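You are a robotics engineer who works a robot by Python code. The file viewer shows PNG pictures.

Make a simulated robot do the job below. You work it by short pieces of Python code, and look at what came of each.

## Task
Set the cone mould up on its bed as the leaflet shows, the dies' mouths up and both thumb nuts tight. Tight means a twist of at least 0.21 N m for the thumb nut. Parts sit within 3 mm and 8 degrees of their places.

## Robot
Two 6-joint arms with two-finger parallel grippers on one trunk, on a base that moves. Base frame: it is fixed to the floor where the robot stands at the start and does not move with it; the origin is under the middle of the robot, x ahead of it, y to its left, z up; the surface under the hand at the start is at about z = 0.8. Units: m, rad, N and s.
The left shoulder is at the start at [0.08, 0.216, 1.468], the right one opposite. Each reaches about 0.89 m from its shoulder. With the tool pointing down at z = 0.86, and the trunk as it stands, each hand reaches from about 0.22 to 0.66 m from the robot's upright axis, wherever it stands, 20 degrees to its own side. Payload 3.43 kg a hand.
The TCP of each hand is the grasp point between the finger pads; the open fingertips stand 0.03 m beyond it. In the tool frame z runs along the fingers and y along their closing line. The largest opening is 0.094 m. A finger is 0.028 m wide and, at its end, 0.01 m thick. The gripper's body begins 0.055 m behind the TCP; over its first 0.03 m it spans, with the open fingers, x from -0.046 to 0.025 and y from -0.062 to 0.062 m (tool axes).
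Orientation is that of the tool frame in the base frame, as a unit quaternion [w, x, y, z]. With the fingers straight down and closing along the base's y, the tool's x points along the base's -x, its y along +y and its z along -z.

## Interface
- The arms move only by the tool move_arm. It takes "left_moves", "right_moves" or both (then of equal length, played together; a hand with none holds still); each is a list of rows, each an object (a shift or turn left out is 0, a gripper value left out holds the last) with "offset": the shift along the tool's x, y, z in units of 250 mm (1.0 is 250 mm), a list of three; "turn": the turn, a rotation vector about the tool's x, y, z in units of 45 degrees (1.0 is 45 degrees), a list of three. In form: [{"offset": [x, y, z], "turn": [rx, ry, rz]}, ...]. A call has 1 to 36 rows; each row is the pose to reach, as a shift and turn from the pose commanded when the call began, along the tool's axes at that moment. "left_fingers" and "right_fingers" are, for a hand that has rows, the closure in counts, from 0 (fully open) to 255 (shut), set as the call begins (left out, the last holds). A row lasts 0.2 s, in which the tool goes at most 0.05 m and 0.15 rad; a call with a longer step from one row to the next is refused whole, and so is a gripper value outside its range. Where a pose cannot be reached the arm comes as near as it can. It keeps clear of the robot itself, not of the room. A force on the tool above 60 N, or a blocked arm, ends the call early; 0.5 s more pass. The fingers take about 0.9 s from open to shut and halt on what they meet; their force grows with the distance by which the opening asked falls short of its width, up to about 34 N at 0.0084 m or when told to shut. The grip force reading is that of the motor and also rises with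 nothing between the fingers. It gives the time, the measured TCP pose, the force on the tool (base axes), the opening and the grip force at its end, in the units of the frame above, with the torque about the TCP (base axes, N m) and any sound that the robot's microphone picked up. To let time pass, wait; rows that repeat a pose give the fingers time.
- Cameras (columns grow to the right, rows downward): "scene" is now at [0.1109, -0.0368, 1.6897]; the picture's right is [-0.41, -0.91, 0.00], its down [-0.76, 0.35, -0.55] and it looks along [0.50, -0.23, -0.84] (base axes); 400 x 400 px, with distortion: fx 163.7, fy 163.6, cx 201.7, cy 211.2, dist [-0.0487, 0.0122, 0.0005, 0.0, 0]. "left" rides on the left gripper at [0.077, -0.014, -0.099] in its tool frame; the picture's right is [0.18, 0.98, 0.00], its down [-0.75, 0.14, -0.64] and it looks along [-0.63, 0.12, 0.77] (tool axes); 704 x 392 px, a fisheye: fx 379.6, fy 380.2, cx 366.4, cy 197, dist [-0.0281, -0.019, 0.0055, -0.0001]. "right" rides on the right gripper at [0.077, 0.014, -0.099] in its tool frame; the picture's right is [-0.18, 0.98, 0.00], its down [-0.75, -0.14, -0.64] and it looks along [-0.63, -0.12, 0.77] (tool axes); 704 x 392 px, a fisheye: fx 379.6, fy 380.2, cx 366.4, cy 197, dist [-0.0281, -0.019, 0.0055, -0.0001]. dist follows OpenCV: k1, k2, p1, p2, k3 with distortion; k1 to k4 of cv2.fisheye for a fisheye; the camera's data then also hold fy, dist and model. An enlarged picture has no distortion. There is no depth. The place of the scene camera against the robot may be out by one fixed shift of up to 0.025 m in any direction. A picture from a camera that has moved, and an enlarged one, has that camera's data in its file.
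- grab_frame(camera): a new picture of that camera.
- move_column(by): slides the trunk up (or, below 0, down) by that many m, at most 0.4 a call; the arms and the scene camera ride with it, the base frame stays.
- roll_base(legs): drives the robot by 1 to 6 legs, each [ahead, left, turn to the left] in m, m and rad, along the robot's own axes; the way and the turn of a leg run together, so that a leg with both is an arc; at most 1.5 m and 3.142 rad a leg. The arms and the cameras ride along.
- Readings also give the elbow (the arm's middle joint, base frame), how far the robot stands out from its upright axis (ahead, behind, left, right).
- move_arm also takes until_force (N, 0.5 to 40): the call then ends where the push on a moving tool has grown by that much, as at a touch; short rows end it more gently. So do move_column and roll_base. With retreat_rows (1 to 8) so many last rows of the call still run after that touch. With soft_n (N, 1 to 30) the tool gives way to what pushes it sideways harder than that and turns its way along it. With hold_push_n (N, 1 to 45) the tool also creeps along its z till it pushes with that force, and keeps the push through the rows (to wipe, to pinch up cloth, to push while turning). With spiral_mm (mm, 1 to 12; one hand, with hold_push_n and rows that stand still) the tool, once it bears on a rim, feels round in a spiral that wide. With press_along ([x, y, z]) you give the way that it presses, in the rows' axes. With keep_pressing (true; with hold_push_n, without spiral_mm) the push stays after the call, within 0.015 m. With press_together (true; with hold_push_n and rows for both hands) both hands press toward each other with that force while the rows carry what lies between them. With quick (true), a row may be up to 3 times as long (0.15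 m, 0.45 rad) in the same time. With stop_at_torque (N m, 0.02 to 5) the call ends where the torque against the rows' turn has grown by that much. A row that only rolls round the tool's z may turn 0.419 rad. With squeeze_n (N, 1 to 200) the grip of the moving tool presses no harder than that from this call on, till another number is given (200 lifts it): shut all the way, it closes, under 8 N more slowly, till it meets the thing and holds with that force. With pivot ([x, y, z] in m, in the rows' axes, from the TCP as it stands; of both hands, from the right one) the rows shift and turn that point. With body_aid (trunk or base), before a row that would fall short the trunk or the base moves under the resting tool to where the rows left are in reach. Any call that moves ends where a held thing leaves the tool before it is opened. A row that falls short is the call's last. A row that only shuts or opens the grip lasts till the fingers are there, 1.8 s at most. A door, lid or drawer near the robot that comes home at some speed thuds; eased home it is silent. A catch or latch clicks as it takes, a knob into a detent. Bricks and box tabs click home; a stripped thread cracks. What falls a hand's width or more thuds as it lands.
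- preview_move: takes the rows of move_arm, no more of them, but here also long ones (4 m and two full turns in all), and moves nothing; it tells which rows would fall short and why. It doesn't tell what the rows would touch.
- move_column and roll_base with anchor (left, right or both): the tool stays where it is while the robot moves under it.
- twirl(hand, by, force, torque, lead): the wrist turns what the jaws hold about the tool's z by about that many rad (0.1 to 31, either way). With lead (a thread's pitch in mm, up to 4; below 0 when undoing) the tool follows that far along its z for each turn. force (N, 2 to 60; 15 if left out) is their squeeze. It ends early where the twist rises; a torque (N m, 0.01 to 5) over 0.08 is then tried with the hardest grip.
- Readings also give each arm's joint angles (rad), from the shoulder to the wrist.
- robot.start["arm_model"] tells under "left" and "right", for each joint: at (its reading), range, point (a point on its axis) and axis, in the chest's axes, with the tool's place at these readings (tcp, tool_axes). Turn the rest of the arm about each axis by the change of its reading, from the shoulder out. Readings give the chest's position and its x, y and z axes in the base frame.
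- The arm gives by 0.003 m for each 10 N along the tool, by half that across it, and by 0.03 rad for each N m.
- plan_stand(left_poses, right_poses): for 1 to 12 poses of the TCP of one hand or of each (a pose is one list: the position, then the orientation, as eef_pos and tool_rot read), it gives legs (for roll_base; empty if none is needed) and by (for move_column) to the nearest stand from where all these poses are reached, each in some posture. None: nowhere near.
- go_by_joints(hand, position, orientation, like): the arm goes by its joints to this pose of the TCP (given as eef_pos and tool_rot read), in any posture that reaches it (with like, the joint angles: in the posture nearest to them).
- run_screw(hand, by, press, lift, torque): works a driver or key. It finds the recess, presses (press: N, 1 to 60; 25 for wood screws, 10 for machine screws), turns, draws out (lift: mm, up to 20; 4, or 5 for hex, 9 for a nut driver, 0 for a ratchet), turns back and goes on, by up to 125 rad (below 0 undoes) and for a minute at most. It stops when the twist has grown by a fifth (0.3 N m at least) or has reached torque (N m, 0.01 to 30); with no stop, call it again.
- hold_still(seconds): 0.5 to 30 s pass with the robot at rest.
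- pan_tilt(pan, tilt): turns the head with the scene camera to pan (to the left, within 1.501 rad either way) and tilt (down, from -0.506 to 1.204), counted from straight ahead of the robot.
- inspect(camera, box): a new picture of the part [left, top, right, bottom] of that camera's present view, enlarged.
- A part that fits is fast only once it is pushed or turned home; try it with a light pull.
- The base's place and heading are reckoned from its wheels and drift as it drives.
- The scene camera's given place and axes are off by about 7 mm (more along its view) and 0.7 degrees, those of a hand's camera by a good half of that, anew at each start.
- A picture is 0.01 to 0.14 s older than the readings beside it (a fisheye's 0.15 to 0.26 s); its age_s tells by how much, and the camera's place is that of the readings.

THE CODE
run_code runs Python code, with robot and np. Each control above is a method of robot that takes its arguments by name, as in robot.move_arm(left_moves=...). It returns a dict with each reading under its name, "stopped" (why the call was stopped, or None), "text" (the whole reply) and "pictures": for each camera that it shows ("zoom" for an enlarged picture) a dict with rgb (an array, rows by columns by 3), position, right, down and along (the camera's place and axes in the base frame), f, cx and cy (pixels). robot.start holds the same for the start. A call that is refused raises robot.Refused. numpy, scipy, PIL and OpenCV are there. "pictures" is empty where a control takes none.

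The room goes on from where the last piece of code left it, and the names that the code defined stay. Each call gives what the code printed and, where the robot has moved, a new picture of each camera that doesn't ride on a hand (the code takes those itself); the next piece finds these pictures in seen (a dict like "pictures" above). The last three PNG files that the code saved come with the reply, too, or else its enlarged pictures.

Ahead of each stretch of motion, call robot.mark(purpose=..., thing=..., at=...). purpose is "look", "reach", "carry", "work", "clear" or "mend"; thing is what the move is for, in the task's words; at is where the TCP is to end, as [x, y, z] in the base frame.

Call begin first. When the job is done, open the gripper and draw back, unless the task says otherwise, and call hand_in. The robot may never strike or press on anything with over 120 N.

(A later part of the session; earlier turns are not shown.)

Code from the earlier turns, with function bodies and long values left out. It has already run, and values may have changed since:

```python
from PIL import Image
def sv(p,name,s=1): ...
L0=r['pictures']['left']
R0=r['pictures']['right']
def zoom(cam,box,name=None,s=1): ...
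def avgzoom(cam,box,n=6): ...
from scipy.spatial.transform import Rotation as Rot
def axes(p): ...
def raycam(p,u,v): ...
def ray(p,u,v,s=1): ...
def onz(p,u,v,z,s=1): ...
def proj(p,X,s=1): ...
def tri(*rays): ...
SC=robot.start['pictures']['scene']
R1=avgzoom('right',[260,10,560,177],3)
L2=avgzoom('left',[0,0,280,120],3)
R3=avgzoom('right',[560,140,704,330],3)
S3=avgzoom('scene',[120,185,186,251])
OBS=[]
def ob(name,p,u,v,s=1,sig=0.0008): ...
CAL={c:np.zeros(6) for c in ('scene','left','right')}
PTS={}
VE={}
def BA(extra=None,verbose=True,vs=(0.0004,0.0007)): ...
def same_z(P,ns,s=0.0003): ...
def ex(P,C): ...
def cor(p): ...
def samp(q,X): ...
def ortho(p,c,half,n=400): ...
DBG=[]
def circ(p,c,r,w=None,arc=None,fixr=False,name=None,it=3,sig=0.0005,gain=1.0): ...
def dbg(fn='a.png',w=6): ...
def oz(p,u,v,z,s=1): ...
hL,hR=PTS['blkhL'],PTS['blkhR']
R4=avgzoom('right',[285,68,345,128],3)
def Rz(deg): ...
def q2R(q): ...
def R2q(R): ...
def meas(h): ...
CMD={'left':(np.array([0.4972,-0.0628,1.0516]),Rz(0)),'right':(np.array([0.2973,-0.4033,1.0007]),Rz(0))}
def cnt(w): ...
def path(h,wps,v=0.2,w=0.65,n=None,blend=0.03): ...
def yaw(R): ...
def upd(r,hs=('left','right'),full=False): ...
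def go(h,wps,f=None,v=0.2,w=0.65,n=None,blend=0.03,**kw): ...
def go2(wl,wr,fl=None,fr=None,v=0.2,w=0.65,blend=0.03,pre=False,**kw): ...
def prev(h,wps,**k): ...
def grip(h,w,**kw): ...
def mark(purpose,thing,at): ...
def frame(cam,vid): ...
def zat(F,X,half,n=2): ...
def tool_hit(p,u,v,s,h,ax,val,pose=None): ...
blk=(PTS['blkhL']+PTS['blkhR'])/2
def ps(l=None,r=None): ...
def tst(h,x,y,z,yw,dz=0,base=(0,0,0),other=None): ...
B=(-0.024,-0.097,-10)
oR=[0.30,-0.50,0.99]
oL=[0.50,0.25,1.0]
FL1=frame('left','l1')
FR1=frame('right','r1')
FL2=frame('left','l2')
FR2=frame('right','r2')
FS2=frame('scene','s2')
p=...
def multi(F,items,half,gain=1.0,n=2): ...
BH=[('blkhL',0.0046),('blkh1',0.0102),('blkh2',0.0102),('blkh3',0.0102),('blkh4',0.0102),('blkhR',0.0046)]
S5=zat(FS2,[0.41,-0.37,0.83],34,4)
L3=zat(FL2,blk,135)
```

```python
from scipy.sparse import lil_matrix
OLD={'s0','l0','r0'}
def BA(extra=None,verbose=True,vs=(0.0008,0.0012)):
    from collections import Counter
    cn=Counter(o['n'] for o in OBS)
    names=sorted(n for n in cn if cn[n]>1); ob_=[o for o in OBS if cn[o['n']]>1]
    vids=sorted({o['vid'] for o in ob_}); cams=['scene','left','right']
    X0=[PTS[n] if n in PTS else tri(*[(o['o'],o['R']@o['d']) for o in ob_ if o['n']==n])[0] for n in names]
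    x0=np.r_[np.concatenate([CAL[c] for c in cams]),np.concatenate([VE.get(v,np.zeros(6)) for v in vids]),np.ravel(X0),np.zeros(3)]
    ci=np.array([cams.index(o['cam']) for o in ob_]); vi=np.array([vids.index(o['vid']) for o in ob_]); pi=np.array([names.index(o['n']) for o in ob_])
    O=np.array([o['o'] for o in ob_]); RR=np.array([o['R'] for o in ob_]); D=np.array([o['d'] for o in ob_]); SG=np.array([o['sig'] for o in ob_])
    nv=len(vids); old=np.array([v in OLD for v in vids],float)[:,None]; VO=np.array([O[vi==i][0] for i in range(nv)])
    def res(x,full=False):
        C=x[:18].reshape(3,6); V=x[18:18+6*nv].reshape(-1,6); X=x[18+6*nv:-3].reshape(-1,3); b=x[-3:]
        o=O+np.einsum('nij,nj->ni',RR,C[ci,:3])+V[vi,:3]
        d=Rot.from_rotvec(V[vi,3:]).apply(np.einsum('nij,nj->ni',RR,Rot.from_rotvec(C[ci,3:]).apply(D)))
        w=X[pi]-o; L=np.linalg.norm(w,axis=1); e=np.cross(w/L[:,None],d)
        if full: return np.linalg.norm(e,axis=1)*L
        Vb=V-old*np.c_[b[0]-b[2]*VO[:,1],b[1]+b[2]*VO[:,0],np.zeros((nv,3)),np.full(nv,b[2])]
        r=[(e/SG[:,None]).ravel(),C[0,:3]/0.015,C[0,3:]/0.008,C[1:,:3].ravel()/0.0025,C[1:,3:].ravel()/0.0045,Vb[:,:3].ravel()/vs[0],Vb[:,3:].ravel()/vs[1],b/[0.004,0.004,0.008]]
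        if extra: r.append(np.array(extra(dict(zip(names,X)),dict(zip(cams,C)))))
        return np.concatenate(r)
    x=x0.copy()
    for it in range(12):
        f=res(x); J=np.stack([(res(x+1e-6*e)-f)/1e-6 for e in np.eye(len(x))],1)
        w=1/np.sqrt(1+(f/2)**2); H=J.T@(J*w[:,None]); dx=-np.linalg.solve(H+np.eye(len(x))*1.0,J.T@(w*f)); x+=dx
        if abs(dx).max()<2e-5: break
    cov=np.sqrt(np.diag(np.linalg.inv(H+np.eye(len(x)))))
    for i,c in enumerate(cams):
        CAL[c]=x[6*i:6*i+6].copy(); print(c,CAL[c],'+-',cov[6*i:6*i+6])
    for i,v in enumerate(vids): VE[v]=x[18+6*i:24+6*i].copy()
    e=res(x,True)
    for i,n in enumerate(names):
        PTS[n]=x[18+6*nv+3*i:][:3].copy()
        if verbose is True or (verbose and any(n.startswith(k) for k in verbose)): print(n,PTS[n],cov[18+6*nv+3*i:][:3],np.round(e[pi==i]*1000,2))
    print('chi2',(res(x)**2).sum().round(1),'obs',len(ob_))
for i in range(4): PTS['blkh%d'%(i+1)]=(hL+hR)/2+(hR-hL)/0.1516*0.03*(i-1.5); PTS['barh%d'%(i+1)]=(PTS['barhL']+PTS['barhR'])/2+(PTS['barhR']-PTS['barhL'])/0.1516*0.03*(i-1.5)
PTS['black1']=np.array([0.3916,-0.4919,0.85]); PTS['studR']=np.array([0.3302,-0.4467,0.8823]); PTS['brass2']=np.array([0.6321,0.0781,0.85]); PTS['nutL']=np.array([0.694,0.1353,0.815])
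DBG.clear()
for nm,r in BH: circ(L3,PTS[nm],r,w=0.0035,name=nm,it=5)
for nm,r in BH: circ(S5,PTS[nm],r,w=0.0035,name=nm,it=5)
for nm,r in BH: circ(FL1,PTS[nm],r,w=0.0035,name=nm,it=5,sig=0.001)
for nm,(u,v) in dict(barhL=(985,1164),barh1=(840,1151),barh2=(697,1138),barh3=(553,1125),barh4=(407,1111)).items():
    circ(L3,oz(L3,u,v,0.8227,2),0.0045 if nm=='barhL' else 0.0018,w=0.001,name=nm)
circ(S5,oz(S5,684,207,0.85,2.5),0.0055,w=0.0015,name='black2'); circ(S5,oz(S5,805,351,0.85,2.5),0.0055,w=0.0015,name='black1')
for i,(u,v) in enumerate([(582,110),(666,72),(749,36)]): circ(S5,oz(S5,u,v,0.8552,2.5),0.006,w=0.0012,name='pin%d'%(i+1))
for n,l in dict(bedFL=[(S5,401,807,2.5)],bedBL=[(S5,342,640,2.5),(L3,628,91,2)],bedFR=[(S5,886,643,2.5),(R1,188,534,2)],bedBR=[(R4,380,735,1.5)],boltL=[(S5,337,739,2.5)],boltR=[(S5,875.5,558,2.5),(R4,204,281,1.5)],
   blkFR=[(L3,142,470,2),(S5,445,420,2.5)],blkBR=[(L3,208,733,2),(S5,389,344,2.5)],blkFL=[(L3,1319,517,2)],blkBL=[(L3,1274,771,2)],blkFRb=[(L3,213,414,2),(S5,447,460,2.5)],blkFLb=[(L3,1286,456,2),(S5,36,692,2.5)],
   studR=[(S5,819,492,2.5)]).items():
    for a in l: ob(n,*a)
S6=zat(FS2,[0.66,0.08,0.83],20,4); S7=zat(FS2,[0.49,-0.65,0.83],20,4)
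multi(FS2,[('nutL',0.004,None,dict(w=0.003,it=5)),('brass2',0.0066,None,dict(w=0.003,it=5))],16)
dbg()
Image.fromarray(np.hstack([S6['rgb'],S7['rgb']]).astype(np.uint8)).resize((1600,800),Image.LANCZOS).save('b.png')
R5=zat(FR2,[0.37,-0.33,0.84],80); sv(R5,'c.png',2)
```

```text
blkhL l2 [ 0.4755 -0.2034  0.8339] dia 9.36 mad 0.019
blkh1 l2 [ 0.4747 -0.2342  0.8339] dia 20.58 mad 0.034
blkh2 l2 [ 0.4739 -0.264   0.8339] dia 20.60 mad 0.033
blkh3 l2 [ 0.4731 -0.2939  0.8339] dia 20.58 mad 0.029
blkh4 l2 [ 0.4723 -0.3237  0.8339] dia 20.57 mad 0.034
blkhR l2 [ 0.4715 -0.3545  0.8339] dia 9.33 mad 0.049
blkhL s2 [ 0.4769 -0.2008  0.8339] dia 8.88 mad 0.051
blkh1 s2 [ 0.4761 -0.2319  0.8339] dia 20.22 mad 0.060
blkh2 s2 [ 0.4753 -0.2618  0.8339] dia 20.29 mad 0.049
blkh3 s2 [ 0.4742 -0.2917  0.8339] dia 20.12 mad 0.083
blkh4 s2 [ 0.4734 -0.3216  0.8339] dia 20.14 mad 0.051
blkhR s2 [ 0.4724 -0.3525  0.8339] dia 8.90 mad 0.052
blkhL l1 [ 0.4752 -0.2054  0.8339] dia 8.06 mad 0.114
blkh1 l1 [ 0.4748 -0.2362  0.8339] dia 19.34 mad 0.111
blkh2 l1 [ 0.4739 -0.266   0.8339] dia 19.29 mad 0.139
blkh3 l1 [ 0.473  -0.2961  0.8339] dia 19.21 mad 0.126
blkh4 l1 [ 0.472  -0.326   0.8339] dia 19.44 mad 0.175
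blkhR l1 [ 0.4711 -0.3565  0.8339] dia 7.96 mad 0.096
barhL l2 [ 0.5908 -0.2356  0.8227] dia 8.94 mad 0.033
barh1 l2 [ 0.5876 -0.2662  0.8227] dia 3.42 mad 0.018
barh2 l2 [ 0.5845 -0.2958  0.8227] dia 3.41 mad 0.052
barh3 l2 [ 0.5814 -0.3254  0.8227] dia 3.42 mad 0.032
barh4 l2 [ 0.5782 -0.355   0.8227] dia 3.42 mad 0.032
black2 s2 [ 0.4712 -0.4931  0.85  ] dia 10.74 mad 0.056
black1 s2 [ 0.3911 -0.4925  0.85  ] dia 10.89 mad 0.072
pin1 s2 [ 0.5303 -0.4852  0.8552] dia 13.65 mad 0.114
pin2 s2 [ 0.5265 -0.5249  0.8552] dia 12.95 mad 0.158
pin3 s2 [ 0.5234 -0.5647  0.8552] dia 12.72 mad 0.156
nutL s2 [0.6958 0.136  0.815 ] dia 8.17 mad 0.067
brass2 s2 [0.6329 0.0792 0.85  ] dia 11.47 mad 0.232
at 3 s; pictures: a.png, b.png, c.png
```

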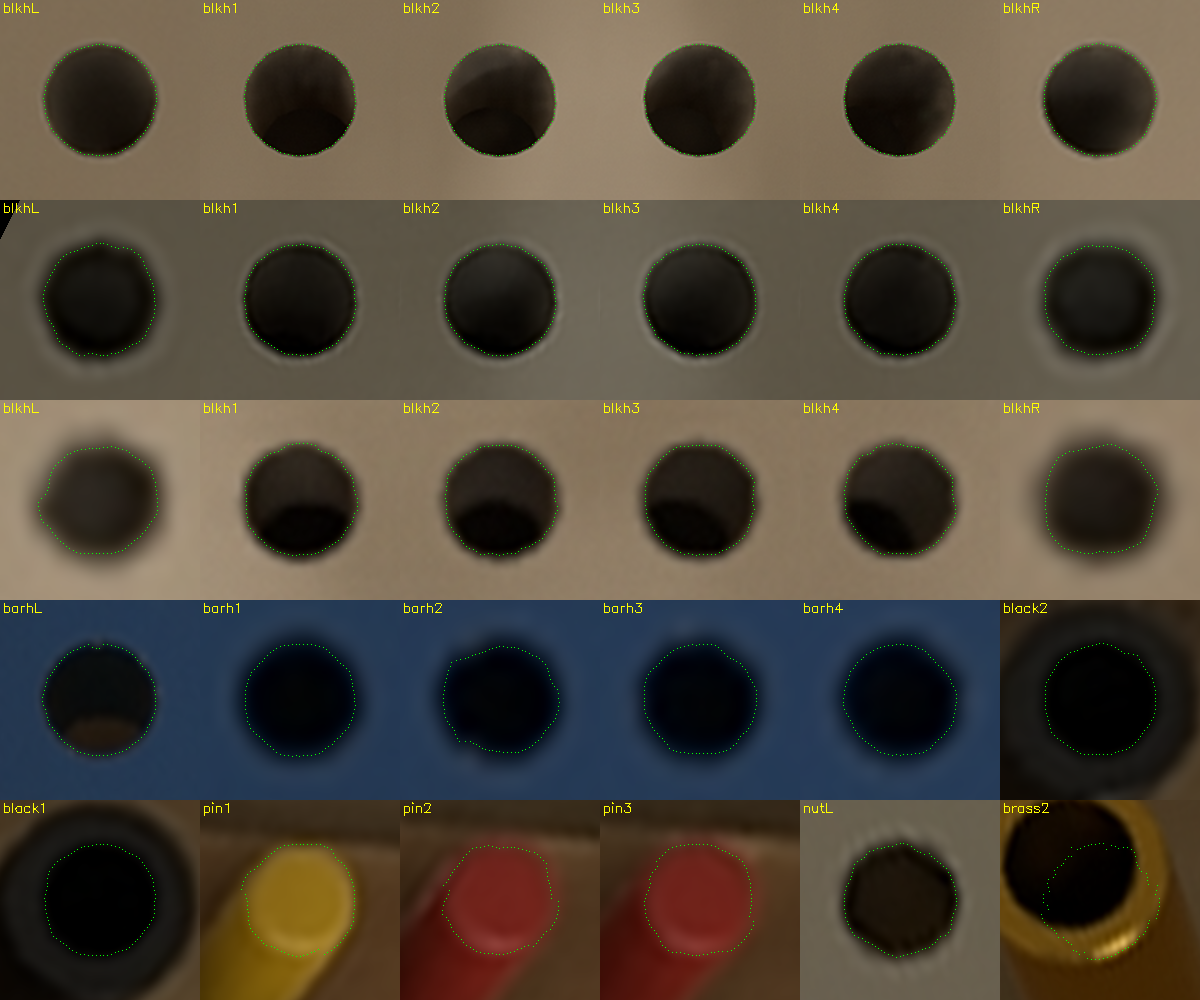

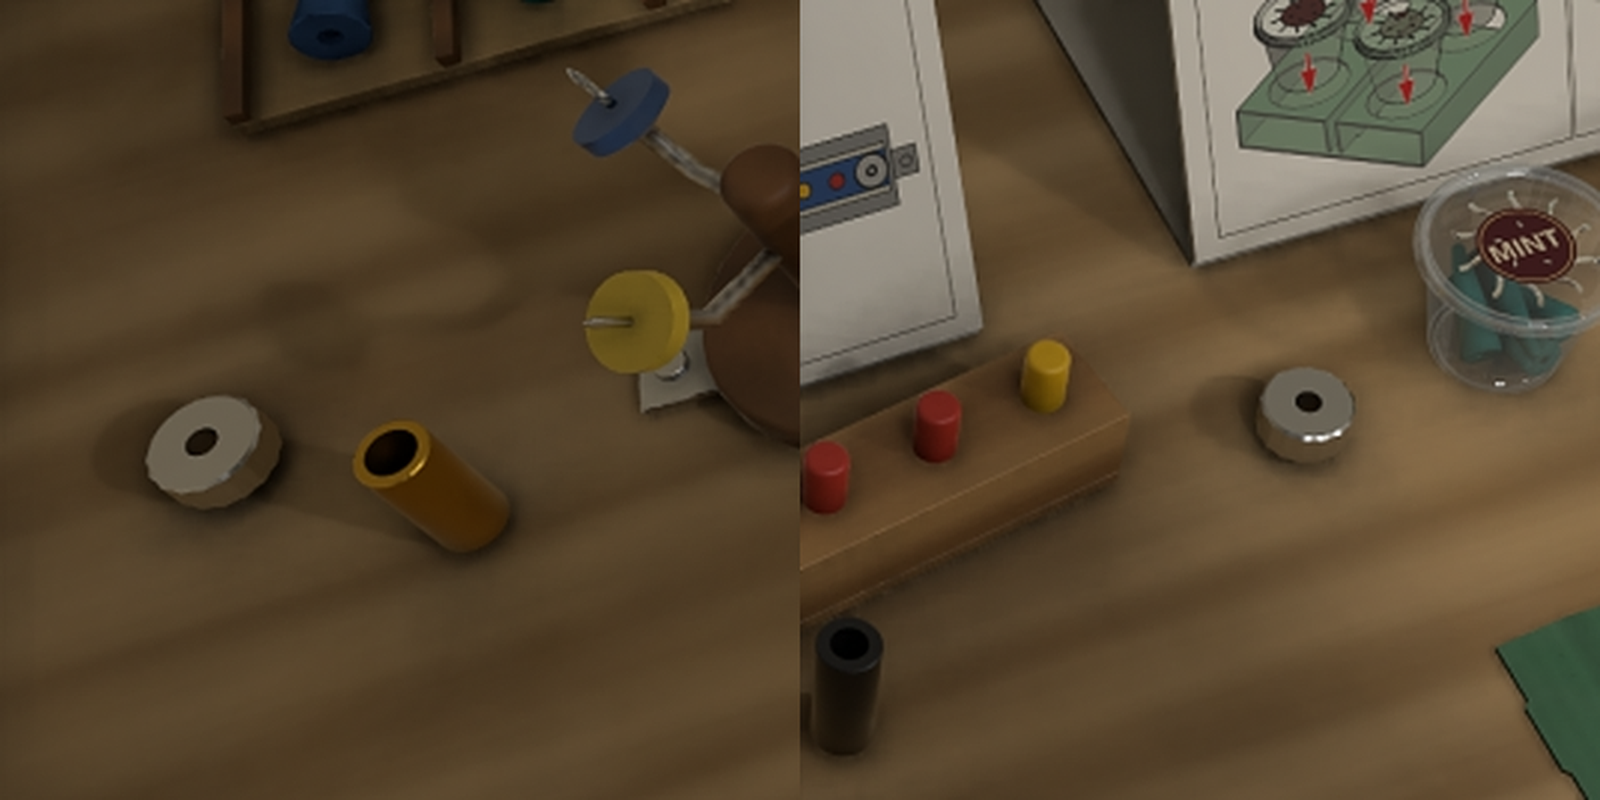

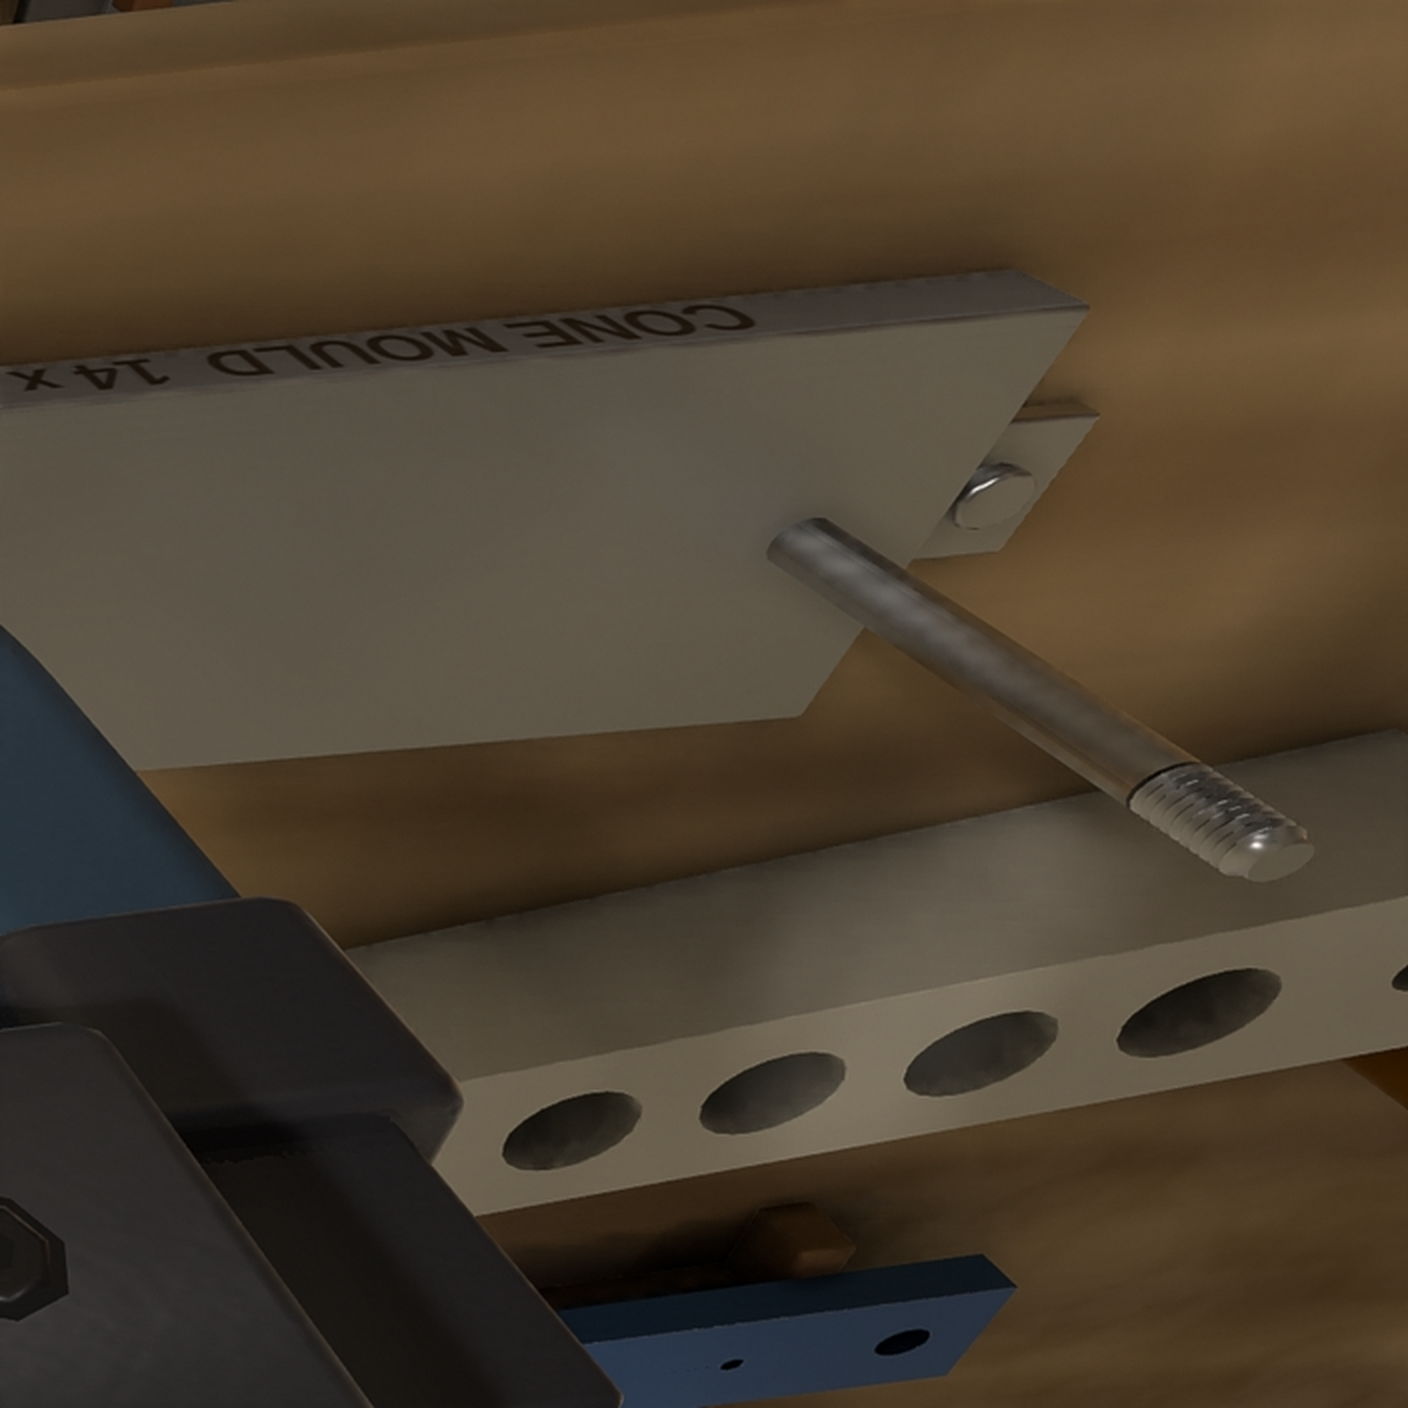

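```python
circ(S6,oz(S6,391,453,0.85,2),0.0066,w=0.0015,name='brass2')
circ(R3,oz(R3,1263,764,0.85,2),0.0066,w=0.0015,name='brass2')
circ(S3,oz(S3,229,581,0.815,2.5),0.004,name='nutL')
circ(S7,oz(S7,1308-800,402,0.815,2),0.004,name='nutR')
for i,(u,v) in enumerate([(1199,1012),(981,1053),(773,1093),(572,1130)]): circ(R5,oz(R5,u,v,0.8339,2),0.0103,w=0.002,name='blkh%d'%(i+1))
circ(R5,oz(R5,902,1342,0.8227,2),0.0045,name='barhL')
for n,l in dict(bedFL=[(R5,1090,306,2)],bedBL=[(R5,804,715,2)],studL=[(R5,1281,861,2)],boltL=[(R5,996,501,2)],bedFLb=[(R5,1017,269,2),(L2,900,385,2)]).items():
    for a in l: ob(n,*a)
multi(FL2,[('black2',0.0055,PTS['black2']+[0,-0.002,0]),('black1',0.0055,PTS['black1']+[0,-0.002,0]),('brass1',0.0068,PTS['brass1']+[0,-0.002,0]),('brass2',0.0068,oz(FL2,962,348,0.85,1.5)),('nutR',0.004,oz(FL2,15,169,0.815,1.5))],40)
dbg()
def dist(P,a,b): return np.linalg.norm(P[a][:2]-P[b][:2])
def ex(P,C):
    r=same_z(P,['blkFR','blkBR','blkFL','blkBL','blkhR','blkhL','blkh1','blkh2','blkh3','blkh4'],0.0001)+same_z(P,['bedFL','bedBL','bedFR','bedBR'],0.0001)+same_z(P,['black2','brass1','black1','brass2'],0.0001)+same_z(P,['barhL','barhR','barh1','barh2','barh3','barh4'],0.0001)+same_z(P,['blkFRb','blkFLb','bedFLb'])+same_z(P,['studL','studR'],0.0001)+same_z(P,['boltL','boltR'],0.0001)+same_z(P,['nutL','nutR'],0.0001)+same_z(P,['pin1','pin2','pin3','pin4'])
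    r+=[(dist(P,'studL','studR')-dist(P,'blkhL','blkhR'))/0.0001]
    r+=list((P['studL']+P['studR']-P['boltL']-P['boltR'])[:2]/0.0004)
    return r
BA(ex)
```

```text
brass2 s2 [0.6363 0.0822 0.85  ] dia 13.53 mad 0.062
brass2 r0 [0.6326 0.0789 0.85  ] dia 13.21 mad 0.097
nutL s0 [0.6943 0.1354 0.815 ] dia 7.74 mad 0.067
nutR s2 [ 0.4818 -0.6852  0.815 ] dia 7.90 mad 0.086
blkh1 r2 [ 0.4738 -0.2357  0.8339] dia 20.60 mad 0.083
blkh2 r2 [ 0.4731 -0.2655  0.8339] dia 20.61 mad 0.052
blkh3 r2 [ 0.4724 -0.2952  0.8339] dia 20.54 mad 0.091
blkh4 r2 [ 0.4717 -0.325   0.8339] dia 20.54 mad 0.072
barhL r2 [ 0.589  -0.2379  0.8227] dia 8.78 mad 0.099
black2 l2 [ 0.471  -0.4945  0.8499] dia 11.25 mad 0.022
black1 l2 [ 0.391  -0.4936  0.85  ] dia 11.26 mad 0.019
brass1 l2 [ 0.5271 -0.1688  0.8499] dia 13.68 mad 0.021
brass2 l2 [0.6327 0.0779 0.85  ] dia 16.21 mad 0.199
nutR l2 [ 0.4814 -0.6846  0.815 ] dia 8.51 mad 0.155
scene [ 0.0061  0.0175 -0.0059 -0.004   0.0066 -0.0046] +- [0.0031 0.0032 0.0049 0.0031 0.003  0.0027]
left [-0.     -0.0006  0.0017  0.0038 -0.0031 -0.0021] +- [0.0021 0.002  0.0019 0.0022 0.0022 0.0024]
right [-0.0001  0.0009 -0.0015 -0.0013  0.0011  0.0005] +- [0.0022 0.0019 0.0019 0.0022 0.0022 0.0024]
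barh1 [ 0.5872 -0.2668  0.8218] [0.0032 0.0022 0.0029] [0.13 0.05 0.04]
barh2 [ 0.584  -0.2965  0.8218] [0.0032 0.0022 0.0029] [0.35 0.15 0.07]
barh3 [ 0.581  -0.3262  0.8218] [0.0031 0.0021 0.0029] [0.18 0.08 0.04]
barh4 [ 0.5778 -0.3558  0.8218] [0.0031 0.0021 0.0029] [0.29 0.08 0.05]
barhL [ 0.5904 -0.2361  0.8218] [0.0032 0.0023 0.0029] [0.17 0.02 0.04 0.05]
barhR [ 0.5745 -0.3864  0.8218] [0.0031 0.0021 0.0029] [0.26 0.06]
bedBL [ 0.4031 -0.2927  0.8135] [0.0023 0.002  0.0029] [0.7  0.33 0.16 0.07 0.15]
bedFL [ 0.3366 -0.2761  0.8134] [0.0021 0.002  0.0029] [0.33 0.25 0.1  0.35 0.1 ]
bedFLb [ 0.337  -0.2754  0.8017] [0.0021 0.002  0.003 ] [0.15 0.14]
bedFR [ 0.2899 -0.4582  0.8135] [0.002  0.002  0.0029] [1.32 0.12]
black1 [ 0.39   -0.4947  0.8496] [0.0022 0.0021 0.0027] [0.05 0.1  0.06]
black2 [ 0.47   -0.4954  0.8496] [0.0026 0.0022 0.0027] [0.14 0.31 0.03 0.27 0.09]
blkBL [ 0.496  -0.1903  0.8337] [0.0027 0.0024 0.0028] [0.49 0.06 0.07]
blkBR [ 0.491  -0.3694  0.8337] [0.0026 0.002  0.0028] [0.56 0.31 0.22 0.08 0.43]
blkFL [ 0.4544 -0.1892  0.8337] [0.0025 0.0024 0.0028] [0.81 0.65 0.3  0.17]
blkFLb [ 0.4543 -0.1892  0.8018] [0.0025 0.0024 0.003 ] [1.22 0.32 0.41 0.07 1.23]
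blkFR [ 0.4495 -0.3682  0.8337] [0.0024 0.002  0.0028] [0.83 0.1  0.12 0.08 1.06]
blkFRb [ 0.4496 -0.3682  0.8017] [0.0025 0.002  0.003 ] [1.23 0.42 1.33 0.1  0.75]
blkh1 [ 0.474  -0.2347  0.8337] [0.0026 0.0022 0.0028] [0.05 0.07 0.03 0.12 0.25 0.1 ]
blkh2 [ 0.4732 -0.2645  0.8337] [0.0026 0.0021 0.0028] [0.06 0.06 0.02 0.17 0.12 0.05]
blkh3 [ 0.4723 -0.2944  0.8337] [0.0025 0.0021 0.0028] [0.17 0.02 0.03 0.17 0.1  0.01]
blkh4 [ 0.4715 -0.3243  0.8337] [0.0025 0.002  0.0028] [0.07 0.06 0.07 0.02 0.21 0.21 0.06]
blkhL [ 0.4749 -0.2038  0.8337] [0.0026 0.0023 0.0028] [0.08 0.07 0.03 0.09 0.16]
blkhR [ 0.4706 -0.3551  0.8337] [0.0025 0.002  0.0028] [0.   0.02 0.05 0.03 0.19 0.18]
boltL [ 0.3729 -0.2724  0.8084] [0.0022 0.002  0.0029] [0.38 0.43 0.43 0.75 0.04]
boltR [ 0.3199 -0.4788  0.8084] [0.002  0.0021 0.0029] [0.37 0.04]
brass1 [ 0.5265 -0.1694  0.8496] [0.0029 0.0025 0.0027] [0.15 0.06 0.07]
brass2 [0.6323 0.0774 0.8496] [0.0037 0.004  0.0027] [0.27 0.15 0.05]
coneB [0.8061 0.0629 0.8174] [0.0049 0.0041 0.0032] [0.02 0.1  0.16]
nutL [0.6931 0.1312 0.8129] [0.0042 0.0044 0.0032] [0.21 0.2 ]
nutR [ 0.481  -0.6885  0.8129] [0.0028 0.0035 0.0032] [0.37 0.09]
pin1 [ 0.5283 -0.4873  0.8549] [0.0029 0.0023 0.0028] [0.52 0.28 0.31]
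pin2 [ 0.5251 -0.5269  0.8548] [0.0029 0.0025 0.0028] [0.5  0.15 0.17]
rackFL [ 0.5113 -0.4662  0.8354] [0.0028 0.0022 0.0028] [0.98 0.09 0.15]
spikeB [ 0.6833 -0.0087  0.8997] [0.004  0.0035 0.0026] [0.13 0.38]
spikeR [ 0.663  -0.0876  0.9001] [0.0038 0.0031 0.0026] [0.1  0.27]
spikeY [0.6049 0.0119 0.8998] [0.0035 0.0036 0.0026] [0.08 0.29]
studL [ 0.3651 -0.3023  0.8834] [0.0021 0.002  0.0025] [1.33 0.07 0.13]
studR [ 0.3278 -0.4489  0.8834] [0.002  0.002  0.0025] [0.02 0.58]
chi2 89.0 obs 143
at 3 s; pictures: a.png
```

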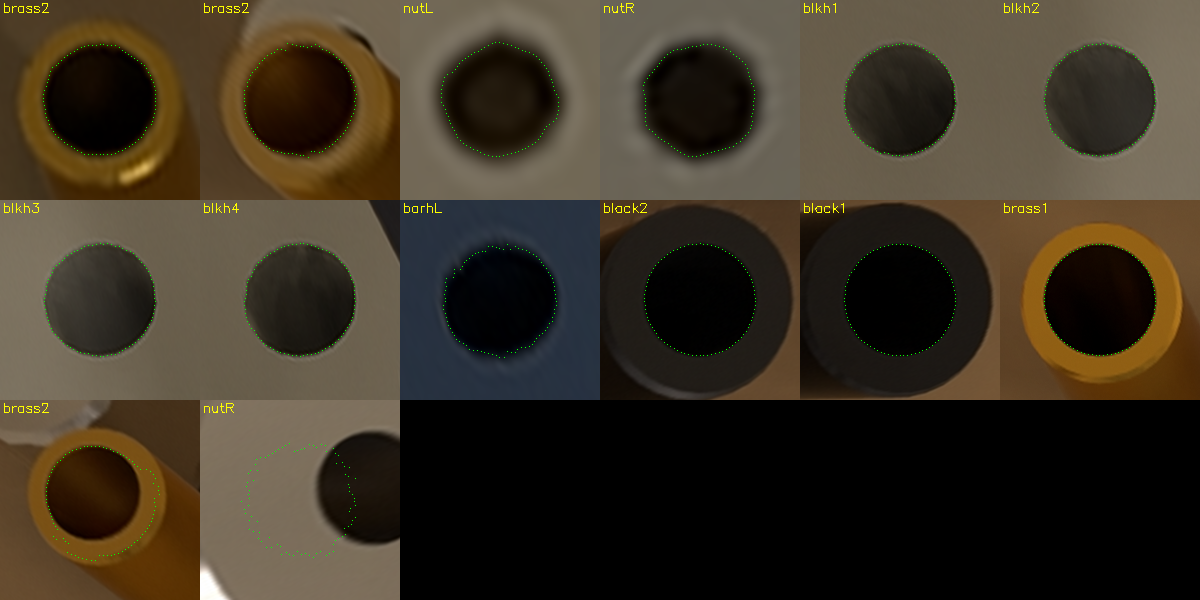

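```python
multi(FL2,[('brass2',0.0068,None,dict(w=0.001)),('nutR',0.004,PTS['nutR']+[0.001,-0.004,0.001],dict(w=0.003,it=5))],40); dbg('b.png')
TZ={}
ims=[]
for h,k,box in [('left',0,[205,85,290,170]),('left',1,[440,125,525,210]),('right',0,[215,115,300,200]),('right',1,[445,80,530,165])]:
    p=avgzoom(h,box,3); p.update(cam=h,vid=h[0]+'2'); TZ[h,k]=p; ims.append(255*(p['rgb']/255)**0.6)
Image.fromarray(np.vstack([np.hstack(ims[:2]),np.hstack(ims[2:])]).astype(np.uint8)).save('a.png')
```

```text
brass2 l2 [0.6333 0.0784 0.8496] dia 13.65 mad 0.021
nutR l2 [ 0.4815 -0.6926  0.8139] dia 8.52 mad 0.048
at 3 s; pictures: b.png, a.png
```

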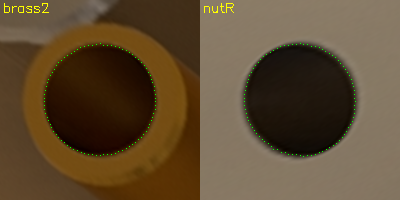

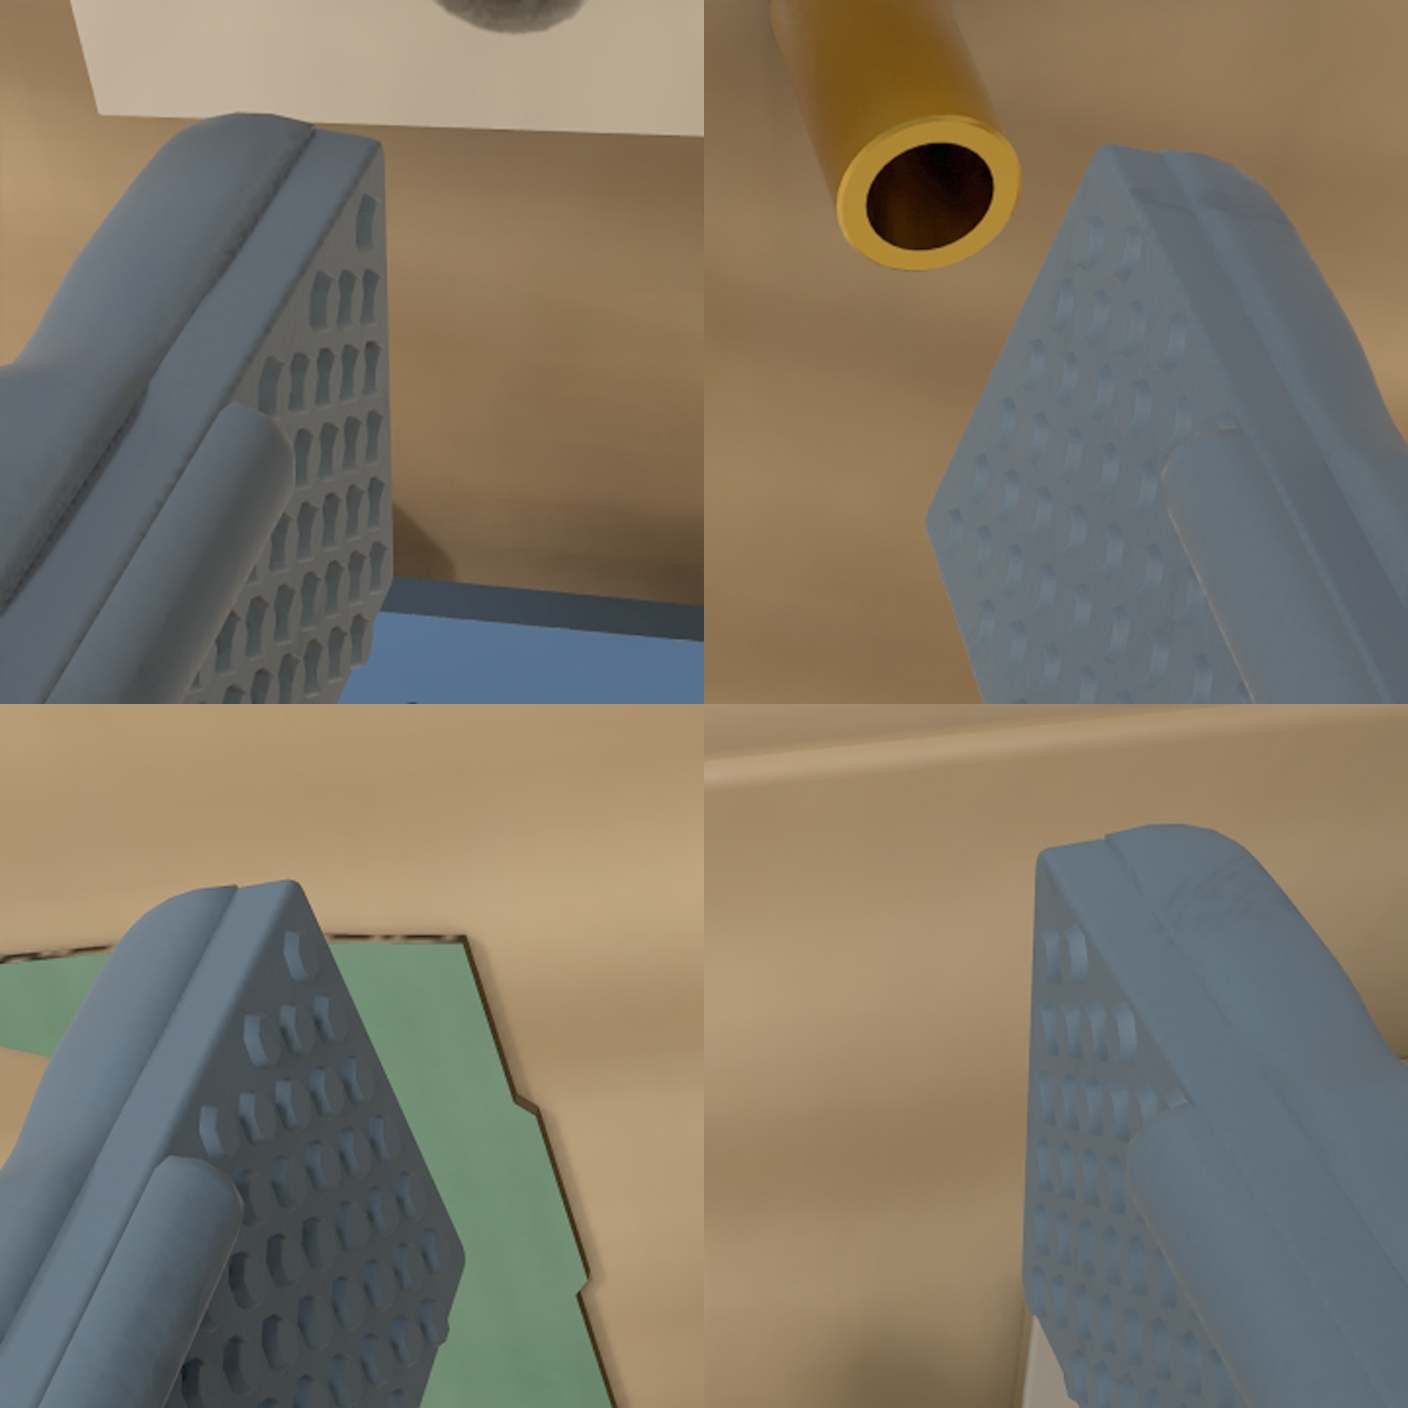

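```python
def nomR(sg):
    r=np.array([-sg*0.1837,0.983,0]); a=np.array([-0.6305,-sg*0.1178,0.7672]); r/=np.linalg.norm(r); a-=r*(a@r); a/=np.linalg.norm(a); return np.c_[r,np.cross(a,r),a]
NOM={'left':(np.array([0.077,-0.0144,-0.099]),nomR(-1)),'right':(np.array([0.077,0.0144,-0.099]),nomR(1))}
TIPS=[(h,raycam(TZ[h,k],u,v),sx,sy) for h,k,u,v,sx,sy in [('left',0,382,139,1,-1),('left',0,393,586,-1,-1),('left',1,397,143,1,1),('left',1,221,521,-1,1),('right',0,297,174,1,-1),('right',0,467,553,-1,-1),('right',1,334,147,1,1),('right',1,318,581,-1,1)]]
def camtool(h,C=None):
    C=CAL[h] if C is None else C; t,R=NOM[h]; return t+R@C[:3],R@Rot.from_rotvec(C[3:]).as_matrix()
def tipres(C,show=False):
    A=[];b=[]
    for h,d,sx,sy in TIPS:
        o,R=camtool(h,C[h]); d=R@d; Pm=(np.eye(3)-np.outer(d,d))/0.00015
        A.append(Pm@np.diag([sx,sy,1.])); b.append(Pm@o)
    A.append(np.diag([1/0.001,1/0.0007,1/0.001])); b.append(np.array([0.0138/0.001,0.0475/0.0007,0.0295/0.001]))
    A=np.vstack(A); b=np.concatenate(b); x=np.linalg.lstsq(A,b,rcond=None)[0]
    if show: print('tip',x,(A@x-b).round(1))
    return list(A@x-b)
def ex2(P,C): return ex(P,C)+tipres(C)
BA(ex2,['blkh','stud','bolt','bed','bla','bra','nut','blkF']); _=tipres(CAL,True)
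print(camtool('left')[0],camtool('right')[0]); print(VE)
CMD['left']=(np.array([0.4541,-0.2486,0.9993]),Rz(-10.17)); CMD['right']=(np.array([0.1968,-0.549,0.9481]),Rz(-10.15))
```

```text
scene [ 0.0097  0.0195 -0.008  -0.0021  0.0035 -0.0055] +- [0.0024 0.0028 0.0021 0.0031 0.0026 0.0016]
left [-0.     -0.0014  0.0007  0.0034 -0.002  -0.0031] +- [0.0003 0.0006 0.0014 0.0021 0.0015 0.0011]
right [-0.0021  0.0004 -0.0009 -0.0016  0.0028 -0.0002] +- [0.0003 0.0006 0.0014 0.0021 0.0015 0.0011]
bedBL [ 0.4023 -0.2929  0.8126] [0.001  0.0006 0.0016] [0.67 0.34 0.18 0.07 0.16]
bedFL [ 0.3356 -0.2765  0.8126] [0.001  0.0006 0.0016] [0.28 0.27 0.09 0.32 0.1 ]
bedFLb [ 0.3361 -0.2758  0.8008] [0.001  0.0006 0.0016] [0.13 0.11]
bedFR [ 0.2892 -0.4591  0.8126] [0.001  0.0007 0.0016] [1.38 0.13]
black1 [ 0.3894 -0.4955  0.8488] [0.001  0.0008 0.0016] [0.07 0.06 0.06]
black2 [ 0.4697 -0.4961  0.8488] [0.0012 0.0008 0.0016] [0.19 0.31 0.07 0.1  0.08]
blkFL [ 0.4537 -0.1892  0.833 ] [0.0011 0.0007 0.0016] [0.74 0.67 0.34 0.17]
blkFLb [ 0.4535 -0.1892  0.801 ] [0.0011 0.0007 0.0017] [1.27 0.38 0.43 0.07 1.12]
blkFR [ 0.4489 -0.3686  0.833 ] [0.0011 0.0006 0.0016] [0.8  0.11 0.09 0.09 1.11]
blkFRb [ 0.4491 -0.3685  0.8009] [0.0011 0.0006 0.0017] [1.19 0.43 1.34 0.12 0.83]
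blkh1 [ 0.4733 -0.2347  0.833 ] [0.0011 0.0006 0.0016] [0.04 0.08 0.03 0.2  0.25 0.08]
blkh2 [ 0.4726 -0.2646  0.833 ] [0.0011 0.0006 0.0016] [0.01 0.06 0.03 0.25 0.13 0.05]
blkh3 [ 0.4718 -0.2946  0.833 ] [0.0011 0.0006 0.0016] [0.13 0.03 0.04 0.22 0.1  0.02]
blkh4 [ 0.471  -0.3245  0.833 ] [0.0011 0.0006 0.0016] [0.03 0.06 0.06 0.04 0.24 0.23 0.04]
blkhL [ 0.4741 -0.2038  0.833 ] [0.0011 0.0006 0.0016] [0.09 0.07 0.03 0.19 0.14]
blkhR [ 0.4701 -0.3554  0.833 ] [0.0011 0.0006 0.0016] [0.02 0.02 0.06 0.02 0.2  0.18]
boltL [ 0.372  -0.2727  0.8076] [0.001  0.0006 0.0016] [0.34 0.39 0.39 0.78 0.05]
boltR [ 0.3192 -0.4796  0.8076] [0.001  0.0007 0.0016] [0.35 0.07]
brass1 [ 0.5258 -0.1691  0.8489] [0.0012 0.0007 0.0016] [0.2  0.06 0.07]
brass2 [0.6324 0.0792 0.8488] [0.0015 0.0014 0.0016] [0.15 0.27 0.16]
nutL [0.6888 0.1315 0.8176] [0.0019 0.0015 0.002 ] [0.26 0.25]
nutR [ 0.4797 -0.6866  0.8176] [0.0014 0.0018 0.002 ] [0.57 0.14]
studL [ 0.3642 -0.3027  0.8827] [0.001  0.0006 0.0015] [1.49 0.04 0.15]
studR [ 0.3271 -0.4498  0.8827] [0.001  0.0007 0.0015] [0.03 0.67]
chi2 99.0 obs 143
tip [0.0137 0.0476 0.0294] [-0.6  0.1 -0.3  0.9 -0.5  0.5  0.3  0.3  0.  -0.4  0.2 -0.3  0.2  0.3  0.2 -0.1  0.1  0.   0.1 -0.4  0.2 -0.4 -0.2 -0.3 -0.1  0.1 -0.1]
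[ 0.0776 -0.0145 -0.0976] [ 0.0777  0.0124 -0.1   ]
{'l0': array([-0.0004, -0.0022, -0.0004, -0.0003,  0.0002, -0.0013]), 'r0': array([-0.002 , -0.0016,  0.0006, -0.0002, -0.    , -0.0014]), 's0': array([-0.0009, -0.0007,  0.0002,  0.0006, -0.0001, -0.0016]), 'l1': array([ 0.0003,  0.0008, -0.0001,  0.0005, -0.0002,  0.0004]), 'l2': array([-0.    , -0.0008, -0.0002, -0.0009,  0.    , -0.0006]), 'r2': array([-0.0001,  0.0006,  0.0001,  0.0003,  0.    ,  0.0001]), 's2': array([-0.0001, -0.0006, -0.0002, -0.0007,  0.0003, -0.    ])}
at 3 s; pictures: none, as the robot has not moved
```

```python
def toolpic(p):
    q=dict(p); o,R=camtool(p['cam']); q['position']=o; q['right'],q['down'],q['along']=R.T; return q
o,d=ray(toolpic(TZ['left',0]),230,402); print('rail',o+d*(-0.0476-o[1])/d[1])
blk=(PTS['blkhL']+PTS['blkhR'])/2
def lineyaw(L,R): return float(np.degrees(np.arctan2(-(L-R)[0],(L-R)[1])))
yb=lineyaw(PTS['blkhL'],PTS['blkhR']); print(blk,yb,lineyaw(PTS['studL'],PTS['studR']),lineyaw(PTS['boltL'],PTS['boltR']))
wl=[([blk[0],blk[1],0.895],yb-90),([blk[0],blk[1],0.8425],yb-90)]; wr=[([0.33,-0.565,0.945],75.7)]
go2(wl,wr,pre=True,blend=0.02)
```

```text
rail [ 0.0133 -0.0476  0.0034]
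[ 0.4721 -0.2796  0.833 ] -1.5066853798382565 -14.167962631338462 -14.316557532493437
every row is in reach
at 3 s; pictures: scene
```

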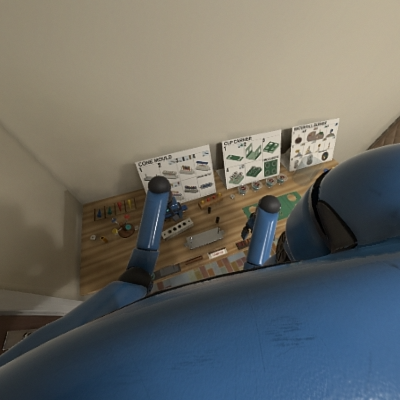

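```python
mark('reach','mould block',wl[-1][0])
go2(wl,wr,fl=0.062,fr=0.07,blend=0.02)
FL3=frame('left','l3'); FR3=frame('right','r3'); sv(FL3,'b.png',1.5); sv(FR3,'c.png',1.5)
multi(FL3,BH[1:5],60)
dbg()
```

```text
t 6.4 left [ 0.4711 -0.2786  0.8619] yaw -91.6 zax [-0.0056  0.0029] cmd [ 0.4721 -0.2796  0.8425] F [0.7, 0.2, -0.7] T [0.03, 0.0, -0.02] open 0.0621 0.0 chest [-0.0238, -0.0987, 1.4155]
t 6.4 right [ 0.3252 -0.5639  0.9455] yaw 72.2 zax [-0.0037 -0.0052] cmd [ 0.33  -0.565  0.945] F [-0.2, -0.9, -0.6] T [0.01, 0.01, 0.03] open 0.0701 0.0 chest [-0.0238, -0.0987, 1.4155]
left joints allow a turn about the tool's z of: [2.094, -3.665] | right joints allow a turn about the tool's z of: [4.887, -1.047] | stops so far: 1, the hardest at 92 N | stopped in row 14 (left hand): the force on the tool passed its limit at 92 N (the readings are from after the stop); the commanded pose is now the measured one | stopped: stopped in row 14 (left hand): the force on the tool passed its limit at 92 N (the readings are from after the stop); the commanded pose is now the measured one
blkh1 l3 [ 0.4732 -0.2356  0.833 ] dia 25.33 mad 0.405
blkh2 l3 [ 0.4721 -0.265   0.833 ] dia 19.15 mad 0.510
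blkh3 l3 [ 0.4726 -0.2942  0.833 ] dia 19.28 mad 0.431
blkh4 l3 [ 0.4705 -0.322   0.833 ] dia 19.52 mad 0.451
at 6 s; hardest force stop 92 N; pictures: scene, b.png, c.png, a.png
```

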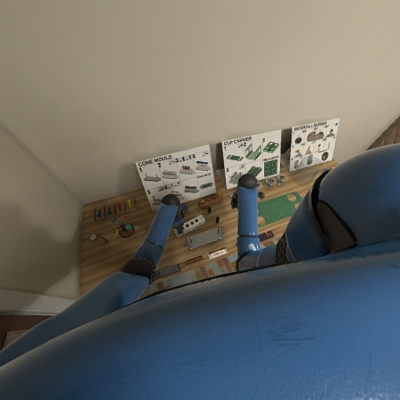

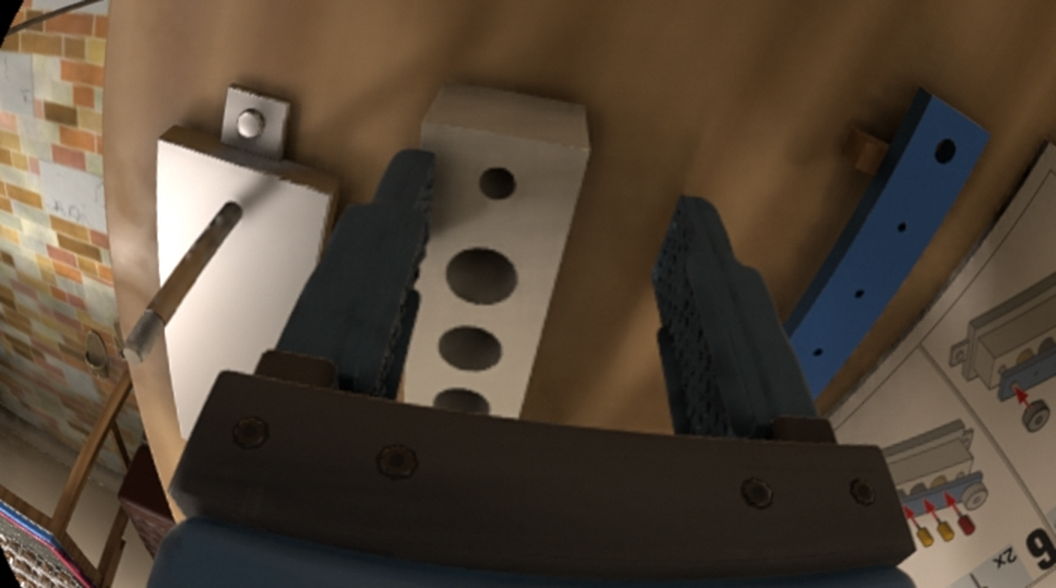

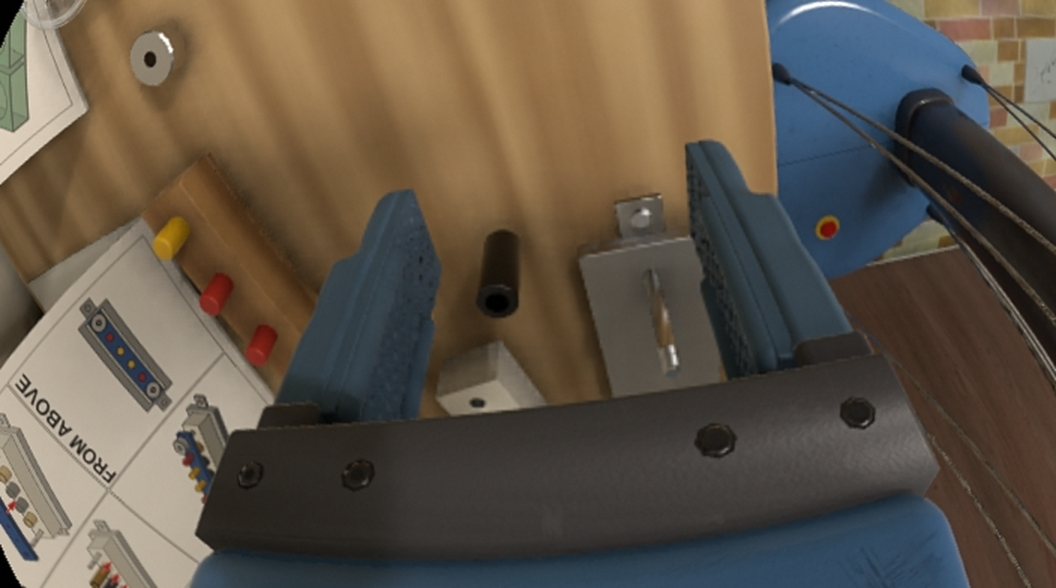

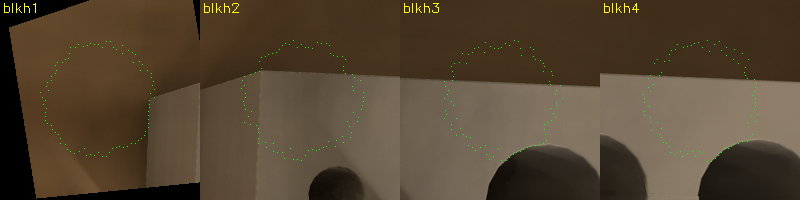

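```python
OBS[:]=[o for o in OBS if o['vid']!='l3']
for h in ('left','right'): CMD[h]=meas(h)
FS3=frame('scene','s3')
S8=zat(FS3,[0.44,-0.38,0.83],36,4); sv(S8,'a.png',2.5)
p=zat(FS3,[0.5,-0.3,0.82],90); sv(p,'b.png',2.5)
print('bolt',oz(FL3,250,123,0.8076,1.5),PTS['boltL']); print('barhL',oz(FL3,945,151,0.821,1.5),PTS['barhL'])
print('holes',oz(FL3,497,183,0.833,1.5),oz(FL3,481,275,0.833,1.5),oz(FL3,470,348,0.833,1.5),oz(FR3,478,403,0.833,1.5))
print('black',oz(FR3,497,301,0.849,1.5),PTS['black1'])
```

```text
bolt [ 0.3729 -0.2718  0.8076] [ 0.372  -0.2727  0.8076]
barhL [ 0.5906 -0.2359  0.821 ] [ 0.5901 -0.2359  0.8211]
holes [ 0.4554 -0.271   0.833 ] [ 0.4539 -0.3012  0.833 ] [ 0.4527 -0.3311  0.833 ] [ 0.4483 -0.4263  0.833 ]
black [ 0.3887 -0.4985  0.849 ] [ 0.3894 -0.4955  0.8488]
at 6 s; pictures: a.png, b.png
```

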